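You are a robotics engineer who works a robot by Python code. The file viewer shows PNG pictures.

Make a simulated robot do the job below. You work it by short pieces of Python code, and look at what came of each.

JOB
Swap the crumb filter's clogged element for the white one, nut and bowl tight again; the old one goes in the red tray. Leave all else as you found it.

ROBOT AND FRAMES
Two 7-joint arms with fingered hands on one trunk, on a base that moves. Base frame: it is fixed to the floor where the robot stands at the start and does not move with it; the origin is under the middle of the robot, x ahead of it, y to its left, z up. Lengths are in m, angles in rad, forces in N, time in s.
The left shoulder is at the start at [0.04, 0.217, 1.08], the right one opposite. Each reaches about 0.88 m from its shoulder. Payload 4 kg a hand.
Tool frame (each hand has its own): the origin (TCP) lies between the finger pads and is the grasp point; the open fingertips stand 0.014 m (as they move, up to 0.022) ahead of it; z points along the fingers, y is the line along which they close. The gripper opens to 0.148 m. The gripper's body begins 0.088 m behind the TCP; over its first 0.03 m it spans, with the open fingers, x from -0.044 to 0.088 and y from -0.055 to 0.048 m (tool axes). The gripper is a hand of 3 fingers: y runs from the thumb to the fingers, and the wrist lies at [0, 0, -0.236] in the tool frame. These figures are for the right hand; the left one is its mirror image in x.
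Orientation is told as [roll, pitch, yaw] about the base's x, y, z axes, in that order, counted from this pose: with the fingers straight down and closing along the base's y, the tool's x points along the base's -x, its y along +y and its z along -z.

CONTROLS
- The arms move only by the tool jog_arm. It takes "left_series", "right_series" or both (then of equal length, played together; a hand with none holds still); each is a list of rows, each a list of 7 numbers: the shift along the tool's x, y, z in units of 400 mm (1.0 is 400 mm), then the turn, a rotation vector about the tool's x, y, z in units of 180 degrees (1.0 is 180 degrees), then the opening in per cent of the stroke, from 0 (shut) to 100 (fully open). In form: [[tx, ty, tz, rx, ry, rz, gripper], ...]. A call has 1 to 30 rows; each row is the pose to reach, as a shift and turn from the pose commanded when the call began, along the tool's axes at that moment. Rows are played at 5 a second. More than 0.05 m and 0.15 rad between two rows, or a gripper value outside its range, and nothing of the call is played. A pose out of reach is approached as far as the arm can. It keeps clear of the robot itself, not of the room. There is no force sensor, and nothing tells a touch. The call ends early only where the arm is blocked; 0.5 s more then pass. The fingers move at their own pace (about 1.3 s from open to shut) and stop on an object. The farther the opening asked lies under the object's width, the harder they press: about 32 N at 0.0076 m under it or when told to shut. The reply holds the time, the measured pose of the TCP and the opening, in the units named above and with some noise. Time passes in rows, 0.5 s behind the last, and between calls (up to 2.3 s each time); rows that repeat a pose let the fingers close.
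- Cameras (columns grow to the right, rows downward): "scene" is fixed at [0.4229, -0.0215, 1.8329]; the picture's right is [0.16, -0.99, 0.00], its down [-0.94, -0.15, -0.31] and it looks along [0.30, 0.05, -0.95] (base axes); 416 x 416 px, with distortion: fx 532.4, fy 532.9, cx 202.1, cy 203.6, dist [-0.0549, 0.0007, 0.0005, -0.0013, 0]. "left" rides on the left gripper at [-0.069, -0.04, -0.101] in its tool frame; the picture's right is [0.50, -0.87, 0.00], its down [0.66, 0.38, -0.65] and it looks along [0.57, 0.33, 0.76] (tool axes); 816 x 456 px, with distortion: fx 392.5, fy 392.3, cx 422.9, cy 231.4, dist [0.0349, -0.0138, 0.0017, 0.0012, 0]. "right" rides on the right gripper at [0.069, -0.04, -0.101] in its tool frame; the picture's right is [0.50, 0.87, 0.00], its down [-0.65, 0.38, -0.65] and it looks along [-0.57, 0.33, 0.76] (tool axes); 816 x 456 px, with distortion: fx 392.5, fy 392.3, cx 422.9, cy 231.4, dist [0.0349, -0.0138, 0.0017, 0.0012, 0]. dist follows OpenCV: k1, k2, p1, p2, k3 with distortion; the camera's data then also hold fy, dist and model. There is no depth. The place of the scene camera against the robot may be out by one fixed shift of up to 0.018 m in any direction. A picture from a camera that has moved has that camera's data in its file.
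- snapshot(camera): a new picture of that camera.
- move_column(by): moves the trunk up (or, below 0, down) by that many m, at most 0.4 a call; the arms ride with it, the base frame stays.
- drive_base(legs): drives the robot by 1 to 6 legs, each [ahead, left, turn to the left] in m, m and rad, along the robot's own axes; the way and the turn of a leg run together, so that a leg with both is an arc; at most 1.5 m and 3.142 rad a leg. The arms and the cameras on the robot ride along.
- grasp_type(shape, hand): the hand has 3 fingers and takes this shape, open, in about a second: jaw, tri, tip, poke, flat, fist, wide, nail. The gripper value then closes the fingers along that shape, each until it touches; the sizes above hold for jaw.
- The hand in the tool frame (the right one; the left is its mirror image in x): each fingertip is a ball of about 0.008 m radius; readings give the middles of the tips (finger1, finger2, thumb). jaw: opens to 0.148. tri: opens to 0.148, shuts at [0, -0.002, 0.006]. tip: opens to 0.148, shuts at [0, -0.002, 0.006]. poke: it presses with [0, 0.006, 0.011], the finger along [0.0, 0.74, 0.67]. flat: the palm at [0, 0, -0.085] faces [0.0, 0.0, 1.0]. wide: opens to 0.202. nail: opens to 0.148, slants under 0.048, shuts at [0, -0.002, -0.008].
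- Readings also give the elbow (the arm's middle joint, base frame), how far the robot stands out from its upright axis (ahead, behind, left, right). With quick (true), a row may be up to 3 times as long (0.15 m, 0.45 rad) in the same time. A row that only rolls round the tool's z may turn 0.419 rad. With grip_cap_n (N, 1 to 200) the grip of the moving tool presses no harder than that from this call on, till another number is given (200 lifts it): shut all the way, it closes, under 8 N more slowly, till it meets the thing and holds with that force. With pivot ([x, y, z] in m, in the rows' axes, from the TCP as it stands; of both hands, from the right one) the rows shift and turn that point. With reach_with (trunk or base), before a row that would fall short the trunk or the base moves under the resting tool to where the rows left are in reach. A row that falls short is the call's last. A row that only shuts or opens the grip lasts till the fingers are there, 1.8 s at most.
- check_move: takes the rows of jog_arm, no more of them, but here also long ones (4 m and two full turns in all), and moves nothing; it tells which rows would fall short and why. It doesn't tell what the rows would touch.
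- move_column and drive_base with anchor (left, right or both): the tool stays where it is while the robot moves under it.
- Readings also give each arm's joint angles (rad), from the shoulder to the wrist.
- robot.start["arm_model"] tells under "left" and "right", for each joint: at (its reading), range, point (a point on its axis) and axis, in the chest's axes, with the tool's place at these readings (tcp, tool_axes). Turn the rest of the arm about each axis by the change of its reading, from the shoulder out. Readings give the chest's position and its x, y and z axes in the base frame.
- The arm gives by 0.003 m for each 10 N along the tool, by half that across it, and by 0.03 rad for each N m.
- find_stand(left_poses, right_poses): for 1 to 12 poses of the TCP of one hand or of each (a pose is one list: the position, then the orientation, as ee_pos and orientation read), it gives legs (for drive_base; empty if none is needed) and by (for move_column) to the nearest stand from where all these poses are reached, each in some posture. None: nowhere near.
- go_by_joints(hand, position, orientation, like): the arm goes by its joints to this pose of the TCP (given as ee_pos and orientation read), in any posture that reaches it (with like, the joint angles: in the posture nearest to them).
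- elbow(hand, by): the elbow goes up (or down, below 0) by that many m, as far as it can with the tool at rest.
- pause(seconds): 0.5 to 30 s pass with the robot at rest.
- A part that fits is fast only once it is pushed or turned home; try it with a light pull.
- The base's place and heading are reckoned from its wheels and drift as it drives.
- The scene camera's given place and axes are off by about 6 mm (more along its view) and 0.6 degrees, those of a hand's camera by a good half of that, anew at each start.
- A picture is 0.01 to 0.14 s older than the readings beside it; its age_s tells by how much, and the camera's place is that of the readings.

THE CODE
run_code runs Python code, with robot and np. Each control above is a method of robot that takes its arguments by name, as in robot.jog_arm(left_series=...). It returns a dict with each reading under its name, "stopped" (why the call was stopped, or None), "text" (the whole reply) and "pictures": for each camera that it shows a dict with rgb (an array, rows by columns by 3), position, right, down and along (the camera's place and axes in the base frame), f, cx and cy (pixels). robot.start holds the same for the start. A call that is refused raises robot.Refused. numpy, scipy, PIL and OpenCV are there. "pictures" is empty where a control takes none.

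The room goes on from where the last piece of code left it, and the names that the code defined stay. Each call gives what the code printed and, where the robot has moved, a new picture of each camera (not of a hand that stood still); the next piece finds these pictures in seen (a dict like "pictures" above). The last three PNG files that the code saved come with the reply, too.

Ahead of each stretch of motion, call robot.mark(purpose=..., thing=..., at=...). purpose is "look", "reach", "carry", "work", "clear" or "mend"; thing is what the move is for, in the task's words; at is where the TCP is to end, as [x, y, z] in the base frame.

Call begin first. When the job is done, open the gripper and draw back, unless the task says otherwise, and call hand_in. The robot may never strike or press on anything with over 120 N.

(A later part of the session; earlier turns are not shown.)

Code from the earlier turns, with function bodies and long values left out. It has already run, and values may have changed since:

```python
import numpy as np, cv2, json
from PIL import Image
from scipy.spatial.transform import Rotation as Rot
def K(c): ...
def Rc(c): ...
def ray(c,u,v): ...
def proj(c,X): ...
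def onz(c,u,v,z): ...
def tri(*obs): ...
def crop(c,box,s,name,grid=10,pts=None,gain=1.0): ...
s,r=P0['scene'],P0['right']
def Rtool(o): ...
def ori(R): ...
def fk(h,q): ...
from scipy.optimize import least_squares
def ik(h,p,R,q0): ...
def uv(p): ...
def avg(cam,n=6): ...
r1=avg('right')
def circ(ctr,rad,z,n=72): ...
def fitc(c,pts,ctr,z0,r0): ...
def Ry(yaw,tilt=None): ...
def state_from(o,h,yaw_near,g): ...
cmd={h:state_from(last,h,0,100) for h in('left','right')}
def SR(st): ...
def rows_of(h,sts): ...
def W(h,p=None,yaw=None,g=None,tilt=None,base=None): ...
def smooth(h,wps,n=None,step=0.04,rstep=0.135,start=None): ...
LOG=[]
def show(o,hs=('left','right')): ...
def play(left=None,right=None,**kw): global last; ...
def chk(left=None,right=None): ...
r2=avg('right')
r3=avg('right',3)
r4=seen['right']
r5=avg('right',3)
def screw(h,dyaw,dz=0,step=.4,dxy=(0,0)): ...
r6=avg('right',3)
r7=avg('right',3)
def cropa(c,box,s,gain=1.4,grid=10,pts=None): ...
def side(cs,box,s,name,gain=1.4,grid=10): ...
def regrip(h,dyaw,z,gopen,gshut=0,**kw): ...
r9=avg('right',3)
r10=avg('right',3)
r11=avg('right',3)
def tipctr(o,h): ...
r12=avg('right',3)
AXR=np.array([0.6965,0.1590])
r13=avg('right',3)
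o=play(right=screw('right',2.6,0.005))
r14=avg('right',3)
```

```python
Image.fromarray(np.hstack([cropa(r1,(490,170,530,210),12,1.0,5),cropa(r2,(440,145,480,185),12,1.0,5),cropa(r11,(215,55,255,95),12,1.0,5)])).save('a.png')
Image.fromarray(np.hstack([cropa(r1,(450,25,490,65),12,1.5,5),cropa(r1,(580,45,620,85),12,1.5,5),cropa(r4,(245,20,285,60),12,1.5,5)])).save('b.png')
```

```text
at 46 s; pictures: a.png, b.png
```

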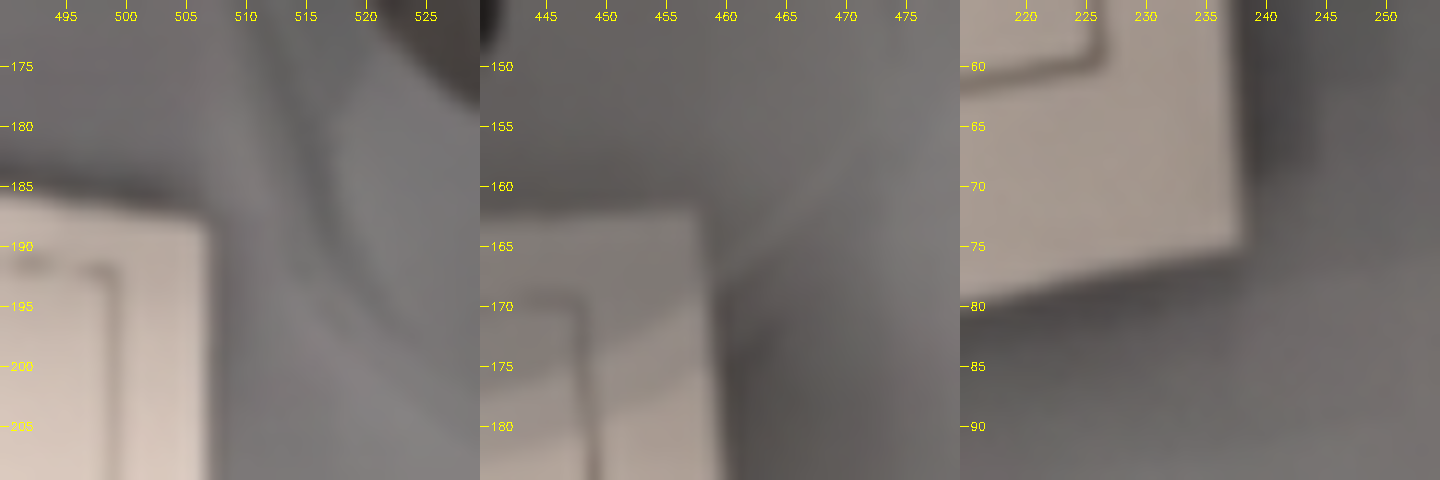

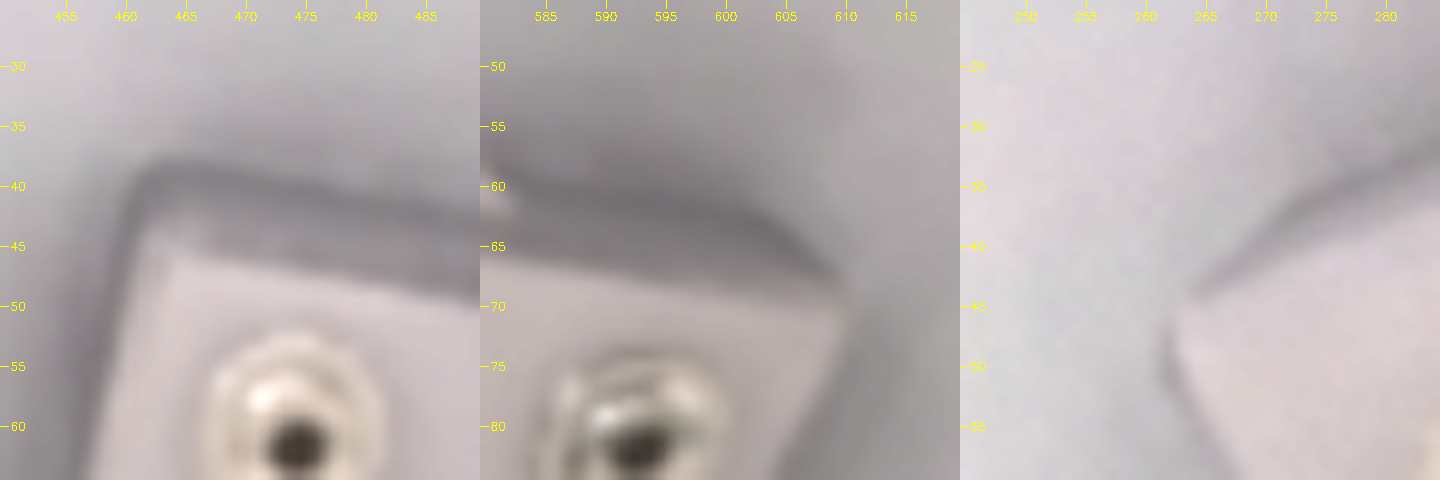

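```python
SCR=np.array([[0.6815,0.0950,.875],[0.6421,0.1990,.875],[0.7503,0.1210,.875],[0.7110,0.2250,.875]])
def findscrew(c,p,rad=7):
    g=cv2.GaussianBlur(c['rgb'].astype(np.float32).mean(2),(0,0),1.3); G=cv2.GaussianBlur(g,(0,0),3.5)
    d=G-g; x,y=int(round(p[0])),int(round(p[1]))
    if x<rad+4 or y<rad+4 or x>811-rad or y>451-rad: return None
    w=d[y-rad:y+rad+1,x-rad:x+rad+1]; j,i=np.unravel_index(w.argmax(),w.shape); X,Y=x-rad+i,y-rad+j
    if w.max()<15: return None
    ww=np.clip(d[Y-3:Y+4,X-3:X+4]-w.max()*.4,0,None); yy,xx=np.mgrid[-3:4,-3:4]
    return X+(ww*xx).sum()/ww.sum(),Y+(ww*yy).sum()/ww.sum(),w.max()
views=[r1,r2,r3,r4,r5,r6,r7,r9,r10,r11,r12,r13,r14]
OB=[]
for vi,c in enumerate(views):
    for k in range(4):
        p=proj(c,SCR[k])[0]; f=findscrew(c,p)
        if f is not None: OB.append((vi,k,f[0],f[1])); print(vi,k,np.round(f,1),(np.array(f[:2])-p).round(1))
OB+=[(0,4,506.8,187.8),(1,4,457.6,161.7),(9,4,238.0,75.3)]
def corr(c,x):
    d=dict(c); R=Rc(c); d['position']=c['position']+R@x[:3]; R2=R@Rot.from_rotvec(x[3:6]).as_matrix()
    d['right'],d['down'],d['along']=R2.T; return d
def ba(views,OB,X0):
    nv=len(views); npt=len(X0)
    def f(x):
        X=x[6:6+3*npt].reshape(-1,3); e=x[6+3*npt:].reshape(-1,6); res=[]
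        cs=[corr(corr(c,e[i]),x[:6]) for i,c in enumerate(views)]
        for vi,k,u,v in OB: res+=list((proj(cs[vi],X[k])[0]-[u,v])/.4)
        return np.r_[res,x[:3]/.003,x[3:6]/.006,(e[:,:3]/.0007).ravel(),(e[:,3:]/.002).ravel()]
    q=least_squares(f,np.r_[np.zeros(6),np.ravel(X0),np.zeros(6*nv)],loss='soft_l1',f_scale=2,x_scale=1e-3)
    return q.x[:6],q.x[6:6+3*npt].reshape(-1,3),q
CR,XR,q=ba(views,OB,np.r_[SCR,[[.787,.215,.857]]])
print(CR.round(4),XR.round(4),XR[:4].mean(0),np.abs(q.fun[:2*len(OB)]).max()*.4)
c=corr(r1,CR)
for z in(.852,.856,.86): print(z,onz(c,602,62,z).round(4),onz(c,610.3,69,z+.014).round(4),onz(c,610.3,69,z+.018).round(4))
```

```text
0 0 [474.3  61.8  50.2] [0.2 0.3]
0 1 [592.9  82.   39.6] [0.3 0.2]
0 2 [456.  136.9  33.9] [0.2 0.3]
1 2 [356.8 109.6  54.7] [-0.4  2.5]
1 3 [504.8  97.3  56.8] [-0.1  2.8]
2 0 [293.8  65.8  31.8] [-4.7  1.4]
2 2 [359.9 185.9  15.8] [-3.2  1.9]
3 0 [295.8  67.9  29.6] [-3.4  3.3]
3 3 [550.1 129.5  18.1] [-1.2  1.8]
4 1 [554.3 108.5  27.4] [1.5 0.8]
4 2 [293.8  90.7  57.6] [-1.1  1. ]
5 1 [322.  162.6  15.7] [-6.7 -2. ]
5 3 [299.5  27.4  33.5] [8.2 2.6]
6 0 [298.8 102.6  32.9] [-0.1  5.6]
6 3 [557.7  94.1  62.4] [0.2 4.8]
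7 0 [547.9 115.3  47.5] [8.9 1.9]
7 3 [292.5  76.3  32.4] [8.8 1.4]
8 0 [297.6 101.   33.4] [-0.1  5.4]
8 3 [554.1  91.8  64.4] [-1.3  5.5]
10 1 [294.6  84.1  82.4] [7.1 5. ]
10 2 [548.8 105.4  49.2] [6.2 4.7]
11 0 [297.9  98.4  33.9] [1.4 7.8]
11 3 [552.4  90.2  62.8] [-0.3  7.3]
12 0 [554.8  70.3  44.1] [6.9 0.6]
12 3 [304.3 105.8  36.4] [5.2 0.6]
[-0.0023  0.0004 -0.      0.0033  0.0006  0.005 ] [[0.6816 0.0932 0.8785]
 [0.643  0.1987 0.8751]
 [0.7512 0.119  0.876 ]
 [0.7113 0.2217 0.8781]
 [0.7807 0.2103 0.862 ]] [0.69677788 0.15816047 0.87693192] 8.642624593448318
0.852 [0.6269 0.2043 0.852 ] [0.6269 0.2081 0.866 ] [0.6267 0.2058 0.87  ]
0.856 [0.6267 0.2021 0.856 ] [0.6267 0.2058 0.87  ] [0.6265 0.2036 0.874 ]
0.86 [0.6265 0.2    0.86  ] [0.6265 0.2036 0.874 ] [0.6263 0.2013 0.878 ]
at 46 s; pictures: none, as the robot has not moved
```

```python
OB2=[b for b in OB if (b[0],b[1]) not in[(2,2),(3,3),(5,1)]]
CR,XR,q=ba(views,OB2,np.r_[SCR,[[.787,.215,.857]]])
print(CR.round(4),XR.round(4),XR[:4].mean(0),np.abs(q.fun[:2*len(OB2)]).max()*.4)
BOWL=np.array([0.718,-0.045])
up=smooth('right',[W('right',[.6985,.1592,1.0]),W('right',[.699,.1592,1.075])],step=.025)
robot.mark(purpose="carry",thing="filter bowl",at=[*BOWL,0.924])
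Rr=smooth('right',[W('right',[.6985,.1592,1.0]),W('right',[.699,.1592,1.068]),W('right',[.702,.12,1.088],2.4),W('right',[.714,.0,1.05],2.8),W('right',[*BOWL,.97],3.0),W('right',[*BOWL,.929],3.0)],step=.028)
Ll=smooth('left',[W('left',[.675,.25,1.09],-1.3,40),W('left',[.6962,.159,1.05],-1.55,36,[0,0])],step=.035)
Ll=[cmd['left'].copy()]*(len(Rr)-len(Ll))+Ll
print(len(Rr),len(Ll)); 
for a,b in zip(Rr,Ll): print(a[:4].round(3),b[:4].round(3),np.linalg.norm(a[:2]-b[:2]).round(3))
chk(Ll,Rr)
```

```text
[-0.0012 -0.0003 -0.0004  0.001  -0.0026  0.0003] [[0.682  0.0929 0.8773]
 [0.6427 0.1967 0.8769]
 [0.7506 0.1187 0.8771]
 [0.7116 0.2225 0.8768]
 [0.781  0.2105 0.8613]] [0.69673674 0.15769573 0.87699003] 0.1686945587331934
16 16
[0.698 0.159 0.996 2.25 ] [ 0.629  0.43   1.111 -0.8  ] 0.279
[0.699 0.159 1.022 2.25 ] [ 0.629  0.43   1.111 -0.8  ] 0.279
[0.699 0.159 1.048 2.25 ] [ 0.629  0.43   1.111 -0.8  ] 0.279
[0.699 0.156 1.074 2.262] [ 0.629  0.43   1.111 -0.8  ] 0.282
[0.701 0.133 1.086 2.352] [ 0.629  0.43   1.111 -0.8  ] 0.305
[0.703 0.107 1.087 2.446] [ 0.629  0.43   1.111 -0.8  ] 0.331
[0.706 0.081 1.083 2.531] [ 0.633  0.414  1.111 -0.843] 0.341
[0.708 0.056 1.076 2.611] [ 0.641  0.383  1.109 -0.93 ] 0.334
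[0.711 0.031 1.067 2.69 ] [ 0.649  0.352  1.107 -1.016] 0.327
[0.713 0.008 1.055 2.77 ] [ 0.657  0.321  1.103 -1.102] 0.318
[ 0.715 -0.012  1.039  2.852] [ 0.665  0.291  1.098 -1.188] 0.307
[ 0.717 -0.028  1.018  2.923] [ 0.673  0.26   1.092 -1.273] 0.292
[ 0.718 -0.04   0.994  2.977] [ 0.68   0.23   1.084 -1.356] 0.272
[ 0.718 -0.045  0.969  3.   ] [ 0.687  0.201  1.072 -1.436] 0.248
[ 0.718 -0.045  0.942  3.   ] [ 0.693  0.173  1.058 -1.512] 0.219
[ 0.718 -0.045  0.929  3.   ] [ 0.696  0.159  1.05  -1.55 ] 0.205
every row is in reach
left fingertips at the last pose, as now bent (base frame): [[0.718, 0.12, 1.044], [0.716, 0.198, 1.044], [0.65, 0.158, 1.043]]
right fingertips at the last pose, as now bent (base frame): [[0.744, -0.066, 0.924], [0.684, -0.059, 0.924], [0.722, -0.015, 0.924]]
at 46 s; pictures: scene
```

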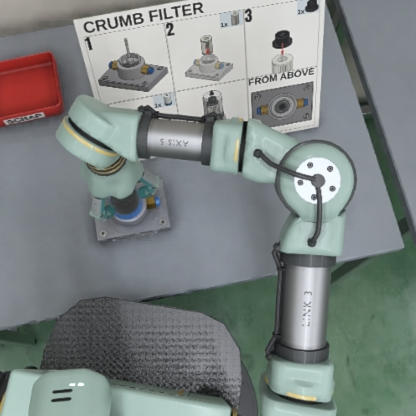

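```python
o=play(Ll,Rr); print(tipctr(o,'right')); print([x for x in o['text'].split('\n') if 'allow' in x or 'angles' in x])
l1=avg('left'); r15=avg('right',3)
```

```text
left t 50.7 pos [0.6951 0.158  1.0494] yaw -1.552 err mm [-1.1 -1.  -0.6] rot err [-0.002  0.003 -0.007] w 0.0525 j7 -2.374 stopped None
right t 50.7 pos [ 0.7174 -0.0445  0.9292] yaw 3.001 err mm [-0.6  0.5  0.2] rot err [0.001 0.001 0.003] w 0.0526 j7 -0.567 stopped None
(array([-0.0004718 ,  0.00258402,  0.0046    ]), np.float64(0.03388884708602849), array([ 0.71655773, -0.04698592,  0.92459885]))
['left_joint angles: [2.087, 0.473, -1.557, 1.885, -1.749, 2.042, -2.374]', 'right_joint angles: [1.916, 0.564, -1.735, 2.009, -1.848, 1.773, -0.567]', "left joints allow a turn about the tool's z of: [0.524, -5.76]", "right joints allow a turn about the tool's z of: [4.189, -2.443]"]
at 51 s; pictures: scene, right, left
```

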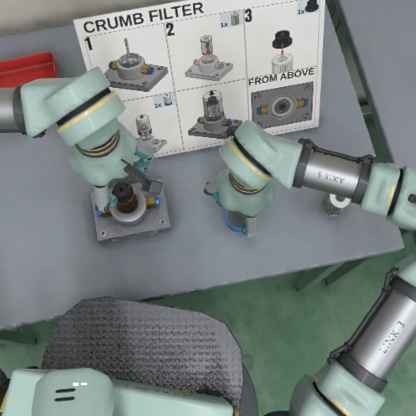

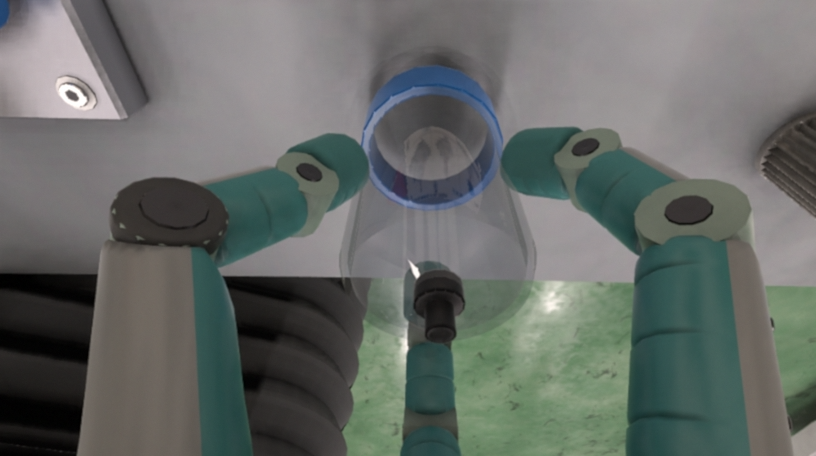

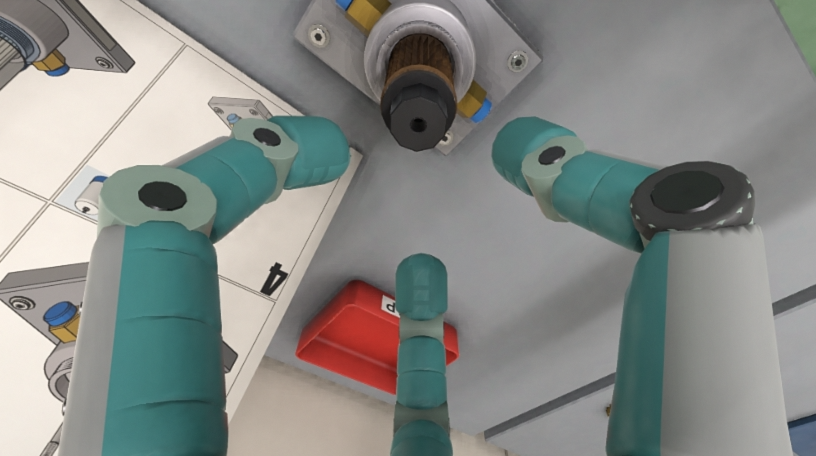

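```python
o=play(right=[W('right',[*BOWL,.925]),W('right',[*BOWL,.9215])])
r16=avg('right',3); print(r16['position'],r15['position'])
SCR=XR[:4].copy()
for k in range(4):
    p=proj(l1,SCR[k])[0]; print(k,p.round(1),findscrew(l1,p))
axm=SCR.mean(0)
crop(l1,(290,0,550,170),5,'a.png',gain=1.6,pts=np.r_[proj(l1,circ(axm,.034,.908)),proj(l1,circ(axm,.0127,.989)),proj(l1,circ(axm,.0193,.966))])
```

```text
right t 51.7 pos [ 0.7165 -0.046   0.9216] yaw 3.001 err mm [-1.5 -1.   0.1] rot err [0.001 0.002 0.003] w 0.0526 j7 -0.553 stopped None
[ 0.7918 -0.0167  1.0228] [ 0.7917 -0.0178  1.031 ]
0 [386.  -71.5] None
1 [519.   64.7] (np.float64(517.9740954363282), np.float64(62.15296047526508), np.float32(42.498745))
2 [317.6  38.9] (np.float64(317.74166945833076), np.float64(36.5943238232403), np.float32(63.168503))
3 [444.5 140.5] (np.float64(443.691737836322), np.float64(137.7299275863601), np.float32(37.452938))
at 52 s; pictures: scene, right, a.png
```

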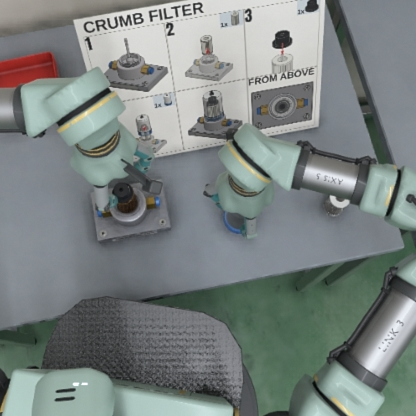

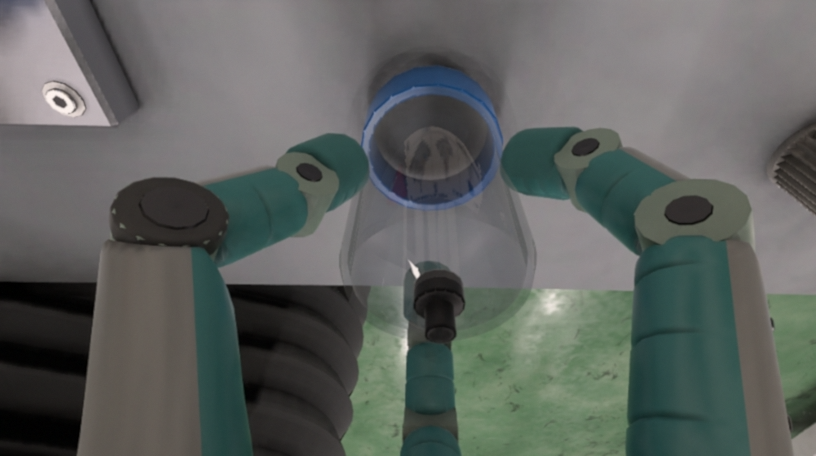

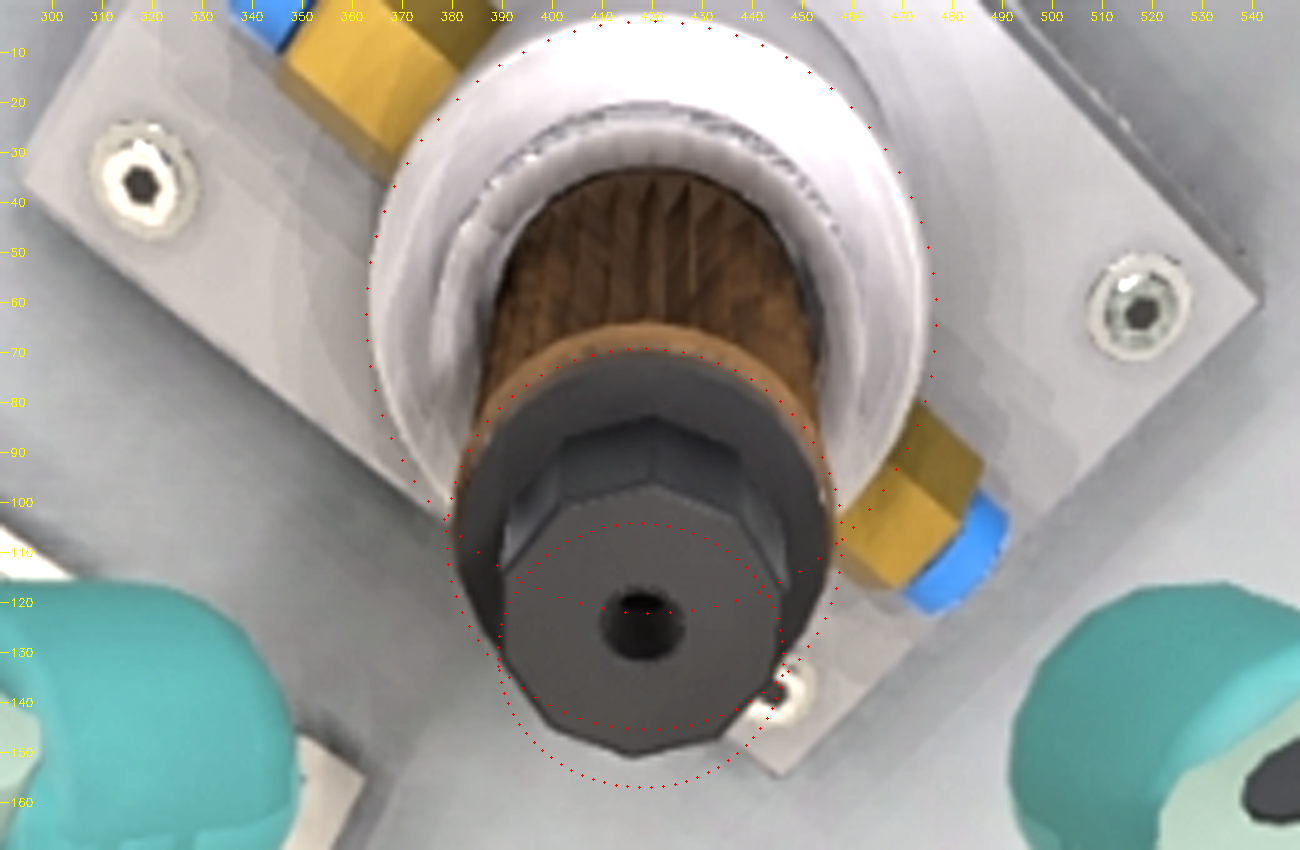

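```python
e=q.x[6+15:].reshape(-1,6)
cv_=[corr(corr(c,e[i]),CR) for i,c in enumerate(views)]
r1c,r2c,r3c,r4c,r5c,r6c,r7c,r9c,r10c,r11c,r12c,r13c,r14c=cv_
print('nut top',tri((r4c,430.3,247),(r6c,431.7,244.7),(r9c,429,240),(r12c,426.5,236.5),(r13c,426,233),(r14c,427.5,220.7)))
print('knob seated',tri((r1c,558.3,193.3),(r2c,426.0,152.5),(r4c,430.3,325),(r5c,428.5,325.5)))
print('head top',fitc(r4c,[(354.3,118),(370,76),(400,54.5),(428,49.8),(460,55.5),(490,80),(503,118)],axm,.905,.033))
print('blue bottom',fitc(r4c,[(428,61),(404,66),(452,65),(385,76),(470,74),(372,91),(485,89)],axm,.905,.033))
print('elem top',fitc(r4c,[(428,152),(400,160),(455,159),(373.5,200),(485,200)],axm,.96,.02))
Image.fromarray(np.hstack([cropa(r16,(90,60,170,140),7,1.3),cropa(r15,(90,60,170,140),7,1.3)])).save('a.png')
side([r15,r16],(345,35,525,225),5,'b.png',1.5)
```

```text
nut top (array([0.69677842, 0.15720304, 0.98716183]), [0.0004, 0.0007, 0.0005, 0.0001, 0.0005, 0.0004])
knob seated (array([0.69649194, 0.15761579, 1.01528335]), [0.0003, 0.0005, 0.0005, 0.0005])
head top (array([0.9073, 0.0334]), np.float64(0.0005))
blue bottom (array([0.9105, 0.0299]), np.float64(0.0004))
elem top (array([0.964 , 0.0191]), np.float64(0.0005))
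at 52 s; pictures: a.png, b.png
```

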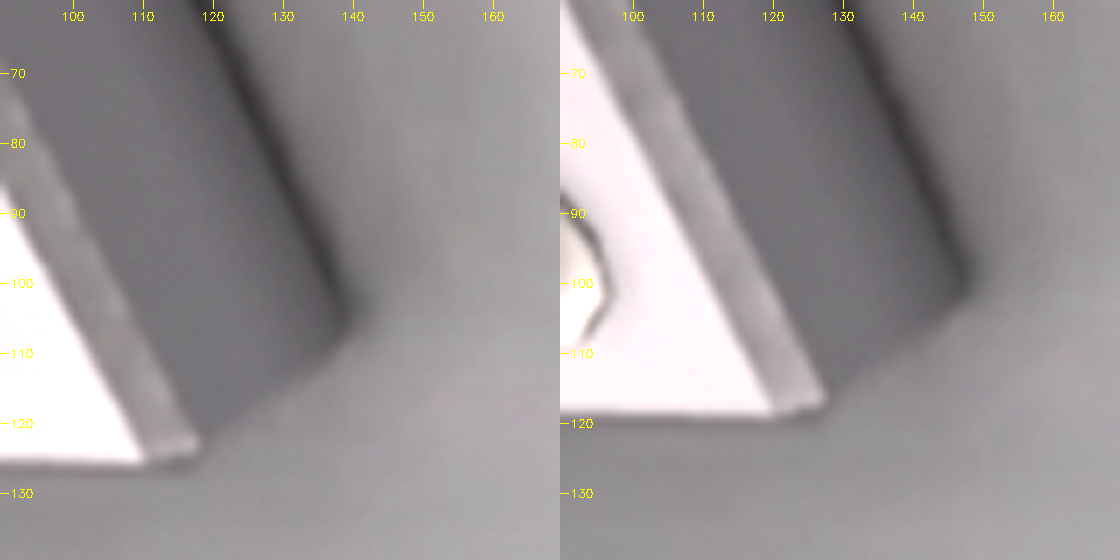

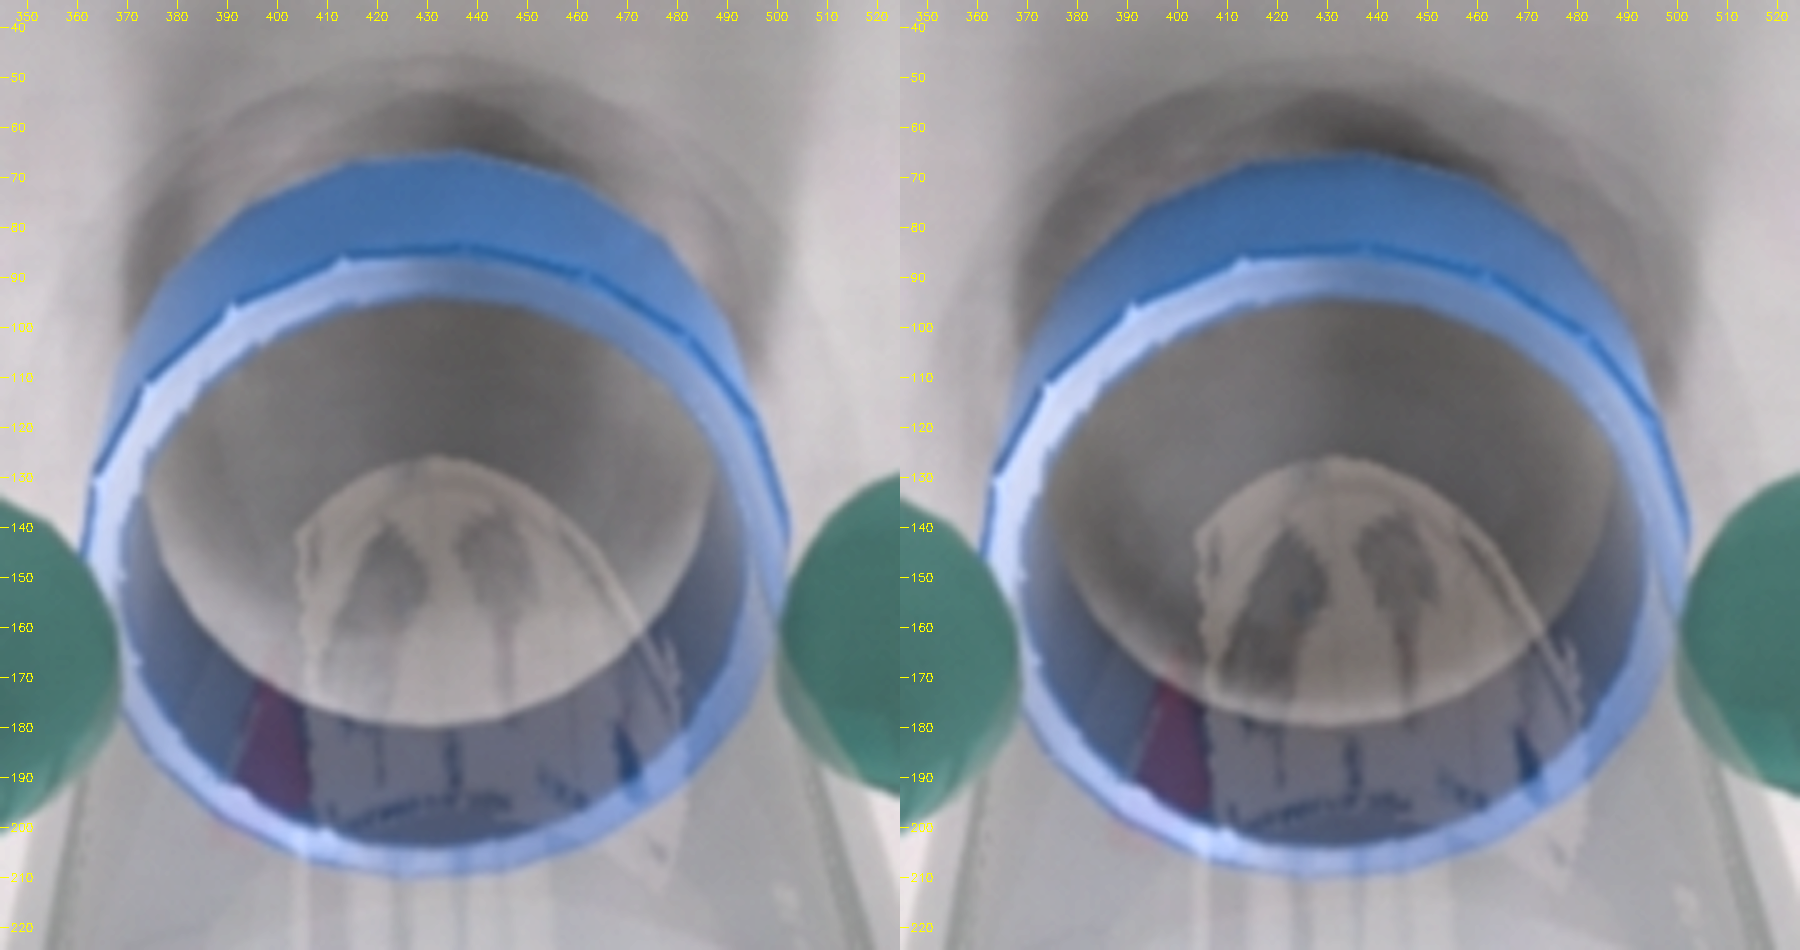

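```python
c=corr(r16,CR)
Xb=tri((c,139,106.5),(r1c,461.5,38.5)); Xt=tri((c,117.5,123),(r1c,461,44.5)); print(Xb,Xt)
o=play(right=[W('right',[*BOWL,.9168])])
r17=avg('right',3); print(r17['position'],r16['position'])
side([r16,r17],(345,35,525,225),5,'b.png',1.5)
```

```text
(array([0.67596061, 0.07673461, 0.85198783]), [0.001, 0.001]) (array([0.67705376, 0.07554154, 0.86999362]), [0.0008, 0.0008])
right t 52.4 pos [ 0.7172 -0.0458  0.9163] yaw 3.001 err mm [-0.8 -0.8 -0.5] rot err [0.001 0.002 0.003] w 0.0526 j7 -0.546 stopped None
[ 0.7902 -0.0167  1.017 ] [ 0.7918 -0.0167  1.0228]
at 52 s; pictures: scene, right, b.png
```

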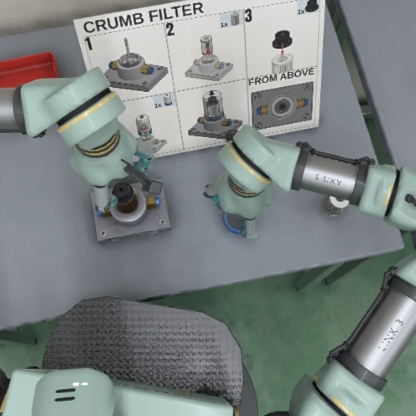

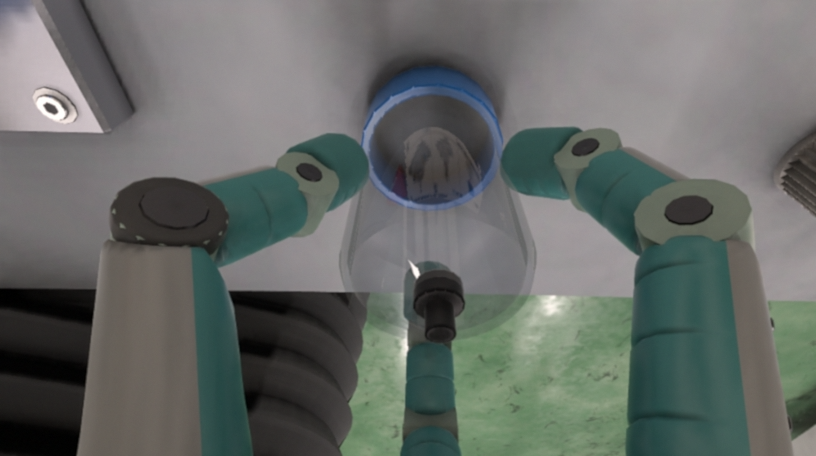

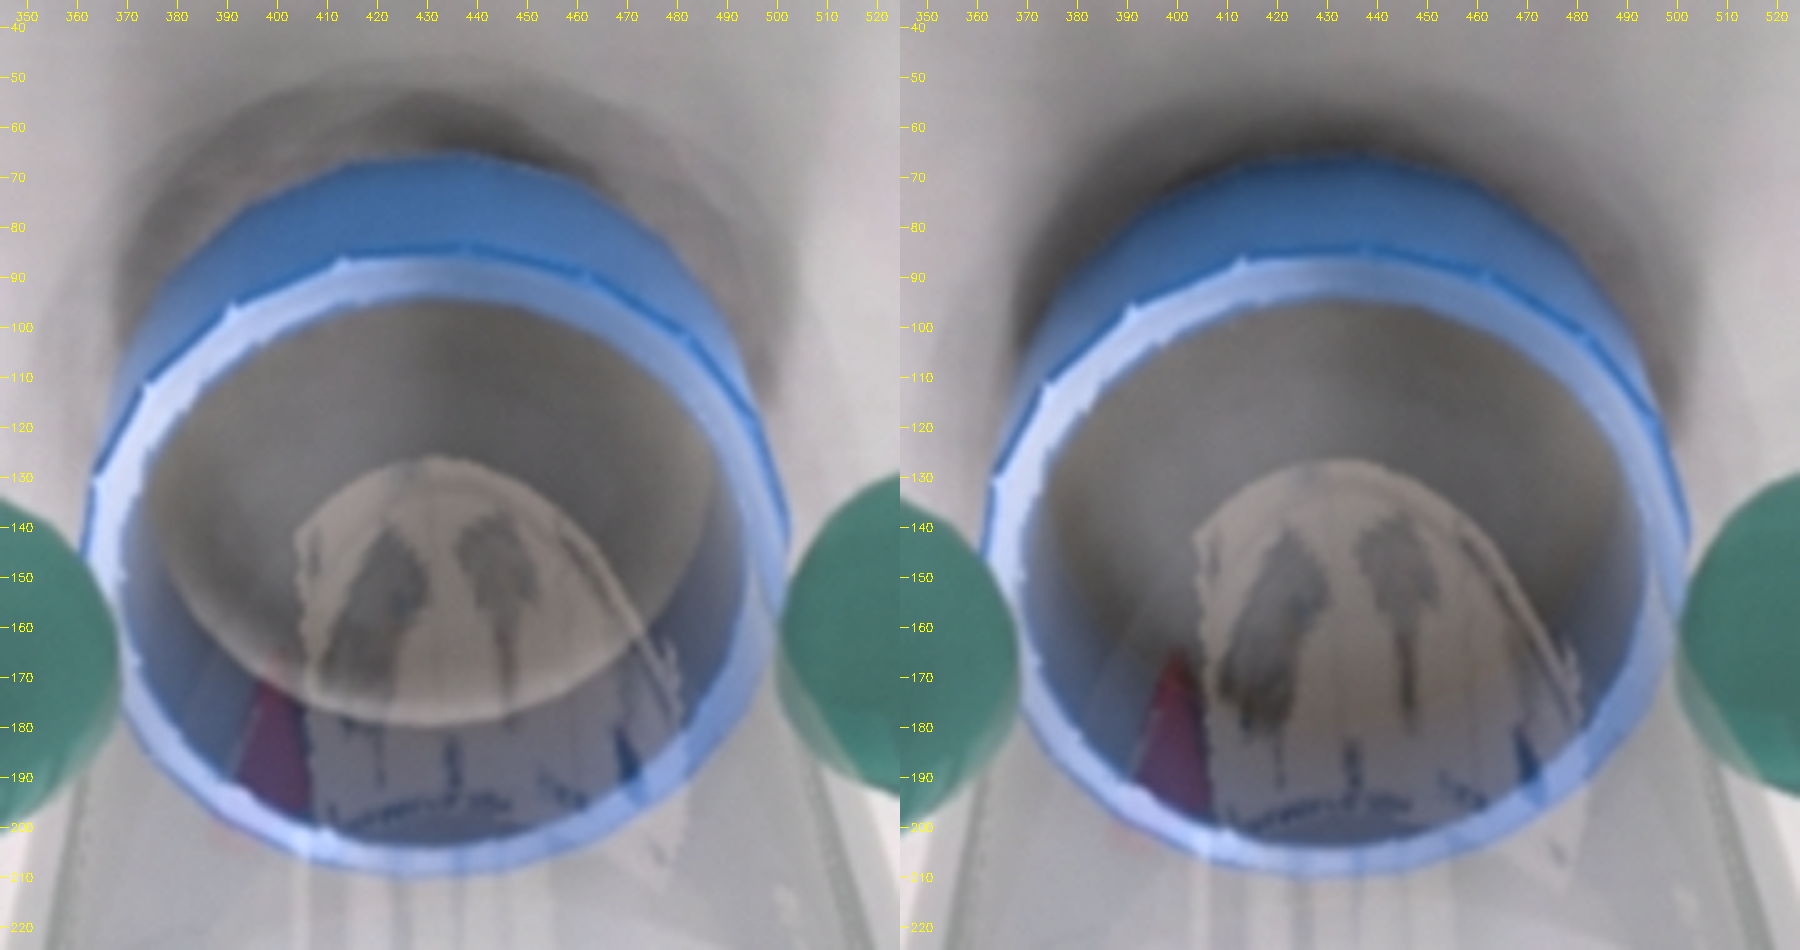

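```python
ZT=0.8525
spx=[(162.0,221.3),(102.6,232.9),(155.2,184.6),(97.2,195.5)]
def fs(x):
    c=corr(s,x); return np.r_[((proj(c,SCR)-spx)/.2).ravel(),(proj(c,[XR[4]])[0]-[112.5,165.2])/.5,x[:3]/.01,x[3:]/.008]
qs=least_squares(fs,np.zeros(6),x_scale=1e-3); sc=corr(s,qs.x); print(qs.x.round(4),qs.fun[:10].round(1))
print('bottom',onz(sc,333,206,ZT))
for z in(.90,.905,.91,.915,.92): print(onz(sc,339.8,197.2,z).round(4),np.linalg.norm(onz(sc,329.3,197.2,z)-onz(sc,350.4,197.2,z)).round(4))
c=corr(r15,CR); E=onz(sc,339.8,197.2,.91)
crop(c,(740,95,816,235),7,'a.png',gain=1.5,pts=np.r_[proj(c,circ(E,.0192,ZT)),proj(c,circ(E,.0192,ZT+.003))])
```

```text
[ 0.0006 -0.002   0.0102 -0.0039  0.0016 -0.0029] [ 0.  -0.3 -0.1 -0.5  0.3  0.  -0.2  0.4  0.1  1. ]
bottom [ 0.77165058 -0.22257289  0.8525    ]
[ 0.7738 -0.2237  0.9   ] 0.0392
[ 0.772  -0.2226  0.905 ] 0.039
[ 0.7701 -0.2215  0.91  ] 0.0387
[ 0.7682 -0.2204  0.915 ] 0.0385
[ 0.7663 -0.2193  0.92  ] 0.0383
at 52 s; pictures: a.png
```

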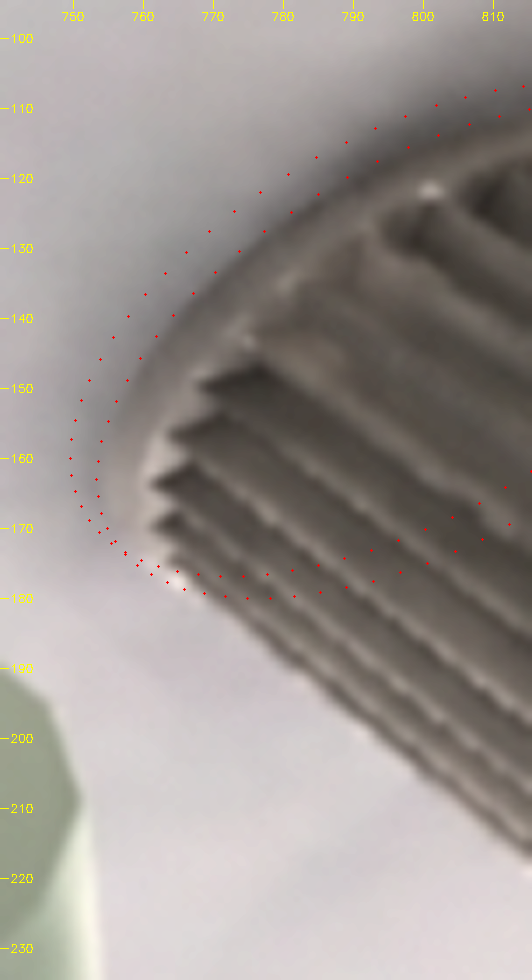

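```python
robot.mark(purpose="clear",thing="filter bowl",at=[*BOWL,0.99])
o=play(right=[W('right',[*BOWL,.915]),W('right',[*BOWL,.915],g=52)])
r18=avg('right',2); print(tipctr(o,'right'))
EL=np.array([.770,-.2232])
robot.mark(purpose="reach",thing="nut",at=[.6965,.158,0.9845])
Rr=smooth('right',[W('right',[*BOWL,.975]),W('right',[.726,-.075,1.0],3.15),W('right',[.76,-.19,.995],3.55,46),W('right',[*EL,.965],3.65,44)],step=.035)
Ll=smooth('left',[W('left',[.6968,.1583,1.01],-1.95,32),W('left',[.6968,.1583,.9848],-2.08,30)],n=7)
Ll=[cmd['left'].copy()]*(len(Rr)-len(Ll))+Ll
o=play(Ll,Rr); print([x for x in o['text'].split('\n') if 'allow' in x or 'angles' in x or 'tips' in x])
l2=avg('left'); r19=avg('right')
```

```text
right t 53.7 pos [ 0.7164 -0.0454  0.9149] yaw 3.001 err mm [-1.6 -0.4 -0.1] rot err [0.001 0.001 0.003] w 0.0768 j7 -0.543 stopped None
(array([0.00039039, 0.00037422, 0.00593333]), np.float64(0.04627682003130056), array([ 0.7167173 , -0.04581686,  0.90896515]))
left t 56.5 pos [0.6963 0.1573 0.9842] yaw -2.081 err mm [-0.5 -1.  -0.6] rot err [-0.001  0.004 -0.001] w 0.0445 j7 -2.773 stopped None
right t 56.5 pos [ 0.7686 -0.2223  0.9645] yaw 3.651 err mm [-1.4  0.9 -0.5] rot err [0.001 0.    0.   ] w 0.0654 j7 -1.834 stopped None
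['left_fingertips: [[-0.0258, 0.0154, 0.0056], [0.0257, 0.0151, 0.0058], [0.0008, -0.0303, 0.0058]]', 'left_joint angles: [1.983, 0.489, -1.618, 1.991, -1.794, 1.897, -2.773]', 'right_fingertips: [[0.0351, 0.0205, 0.0056], [-0.0351, 0.0198, 0.0067], [-0.0001, -0.0396, 0.0065]]', 'right_joint angles: [2.103, 0.885, -1.948, 1.791, -1.841, 1.874, -1.834]', "left joints allow a turn about the tool's z of: [0.175, -6.283]", "right joints allow a turn about the tool's z of: [5.411, -1.047]"]
at 57 s; pictures: scene, right, left
```

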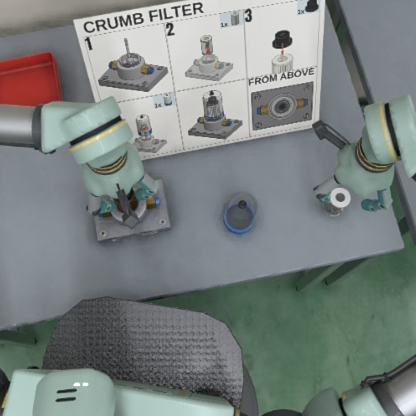

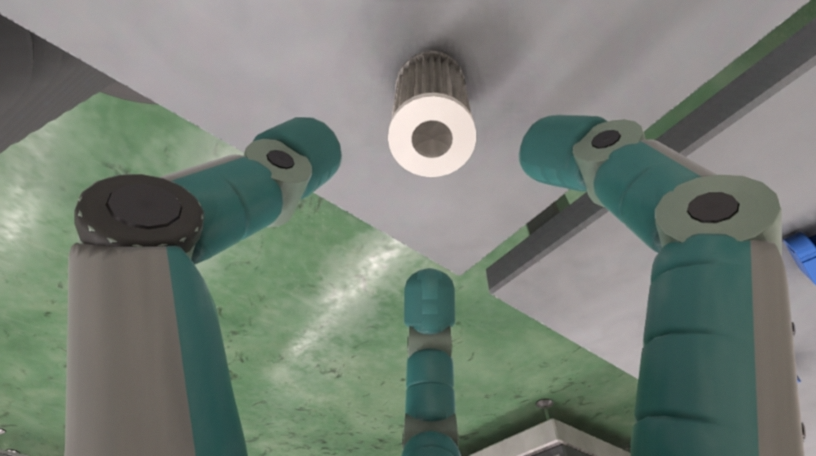

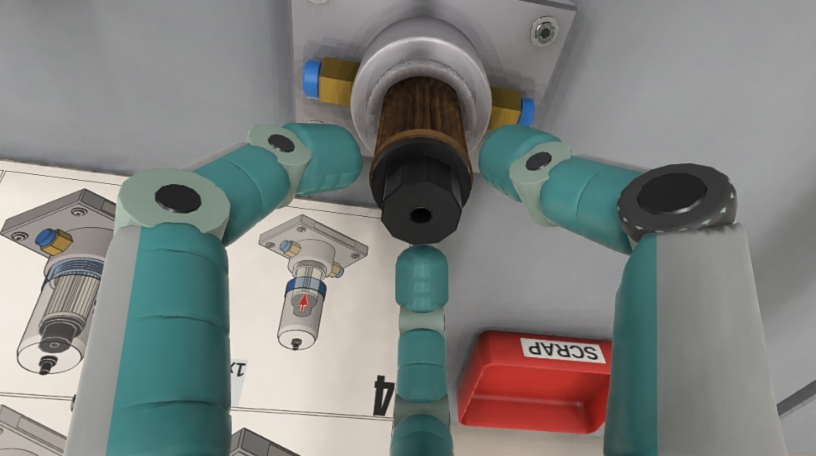

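```python
def tips_overlay(c,o,h):
    R=Rtool(o[h+'_orientation']); Rcam=Rc(c)
    sx=-1 if h=='left' else 1
    T=np.array(o[h+'_fingertips']); 
    Rt=np.array([[.5*sx*sx,0,0]])
    # tool pose from the camera's own given pose
    Rct=np.array([[0.5,0.866*sx,0],[-0.6547*sx,0.3796,-0.6536],[-0.566*sx,0.3268,0.7568]]).T
    Rw=Rcam@Rct.T; p=c['position']-Rw@[.069*sx,-.04,-.101]
    return p,Rw,(Rw@T.T).T+p
def ball(c,X,rad,n=40):
    d=X-c['position'];d/=np.linalg.norm(d);a=np.cross(d,[0,0,1]);a/=np.linalg.norm(a);b=np.cross(d,a);t=np.linspace(0,2*np.pi,n,endpoint=False)
    return proj(c,X+rad*(np.outer(np.cos(t),a)+np.outer(np.sin(t),b)))
p,Rw,Tw=tips_overlay(l2,o,'left'); print(p,Tw)
pts=np.vstack([ball(l2,X,.008) for X in Tw]+[proj(l2,circ(axm,.0127,.9872)),proj(l2,circ(axm,.003,.9872))])
crop(l2,(300,60,550,330),4,'a.png',gain=1.5,pts=pts)
for k in range(4):
    pp=proj(l2,SCR[k])[0]; print(k,pp.round(1),findscrew(l2,pp))
print(tri((l1,418,124.3),(l2,421,213.7)))
c=corr(r19,CR); crop(c,(370,35,495,190),7,'b.png',gain=1.0)
```

```text
[0.69550459 0.15732305 0.98461438] [[0.69640138 0.12731946 0.97895499]
 [0.72122692 0.17241488 0.97889307]
 [0.66942483 0.1727968  0.97879776]]
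0 [316.   -9.2] None
1 [547.   36.5] (np.float64(545.5283837151692), np.float64(31.207870794700902), np.float32(23.344166))
2 [316.3 136. ] None
3 [500.3 164.9] None
(array([0.6961713 , 0.15701301, 0.98369769]), [0.0002, 0.0002])
at 57 s; pictures: a.png, b.png
```

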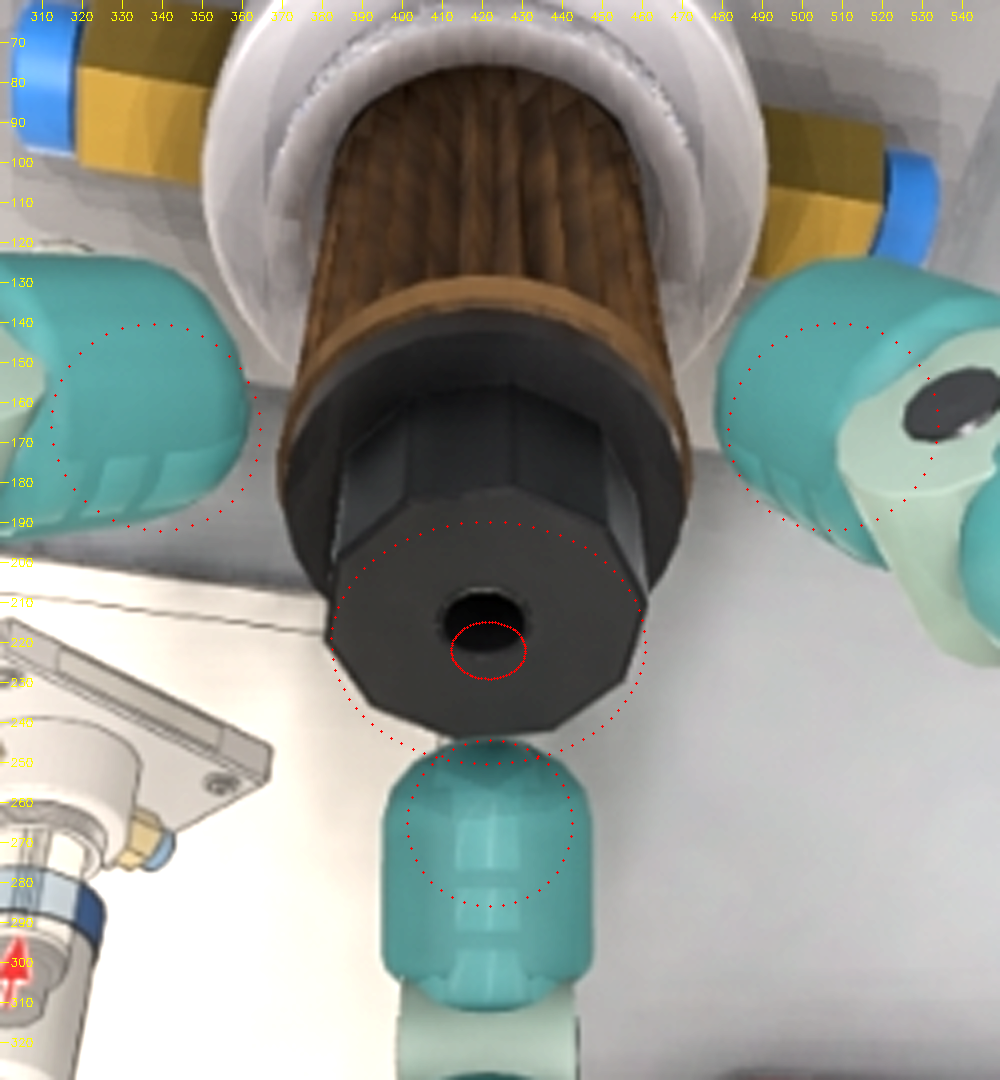

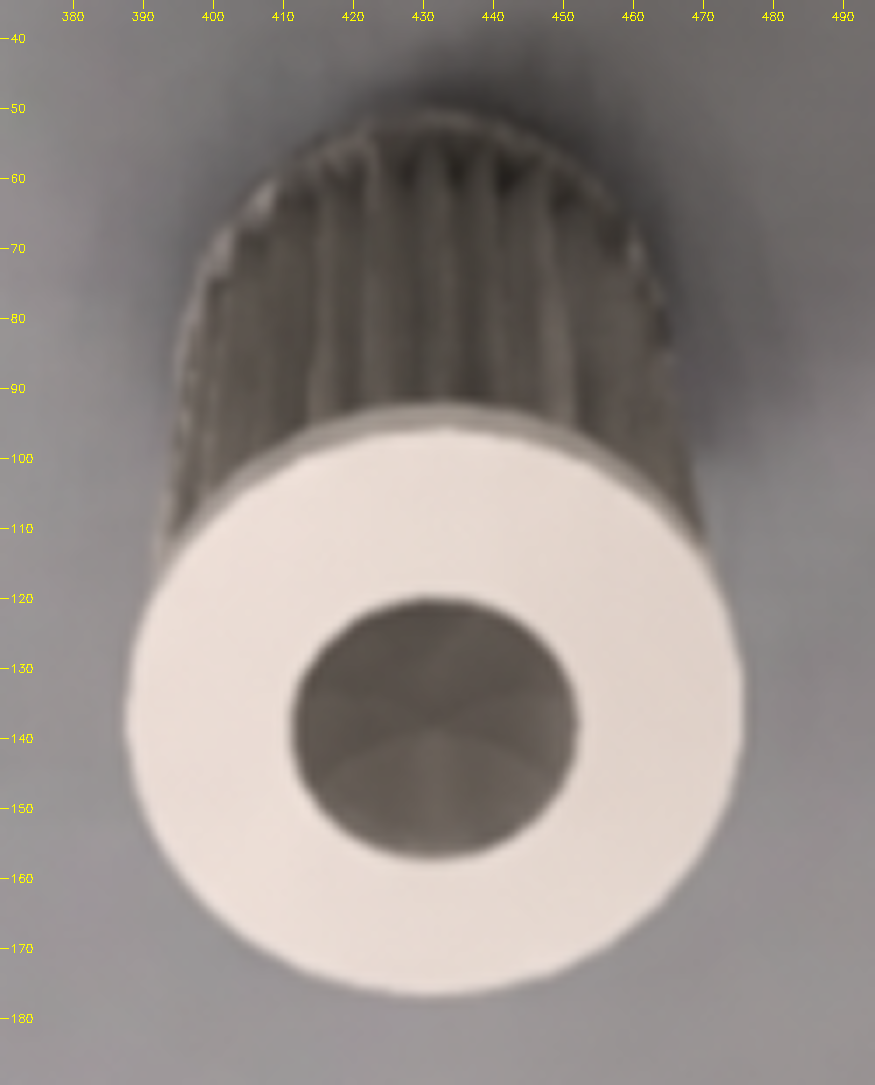

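```python
o=play(left=[W('left',g=0)]); print(tipctr(o,'left'),o['left_fingertips'])
l3=avg('left',3)
robot.mark(purpose="work",thing="nut: unscrew",at=[.6965,.158,0.99])
y0=cmd['left'][3]; z0=cmd['left'][2]
rows=[W('left',yaw=y0+d) for d in(.1,.3,.6)]
c0=cmd['left'].copy(); cmd['left']=rows[-1].copy(); rows+=screw('left',2.3,0.003)[1:]; cmd['left']=c0
rows=[W('left',[*c0[:2],z0+dz],y0+d) for d,dz in[(.1,0),(.3,0),(.6,.0004),(1.0,.001),(1.4,.0015),(1.8,.002),(2.2,.0024),(2.6,.0028),(2.85,.003)]]
o=play(left=rows); print(tipctr(o,'left'))
l4=avg('left',3)
side([l3,l4],(340,60,500,270),5,'a.png',1.8)
```

```text
left t 58.5 pos [0.6961 0.1586 0.9842] yaw -2.081 err mm [-0.7  0.3 -0.6] rot err [-0.001  0.004 -0.   ] w 0.0219 j7 -2.773 stopped None
(array([ 4.76392146e-04, -1.80044837e-05,  5.03333333e-03]), np.float64(0.017299426400561722), array([0.69631798, 0.159047  , 0.97916866])) [[-0.0148, 0.0081, 0.005], [0.0153, 0.0089, 0.0051], [-0.0003, -0.0173, 0.005]]
left t 60.9 pos [0.6977 0.1584 0.9855] yaw 0.771 err mm [ 0.9  0.1 -2.3] rot err [ 0.001 -0.    -0.006] w 0.0212 j7 -0.03 stopped None
(array([0.00095181, 0.00068835, 0.00466667]), np.float64(0.017491887614785682), array([0.69656409, 0.15823005, 0.98082685]))
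at 61 s; pictures: scene, left, a.png
```

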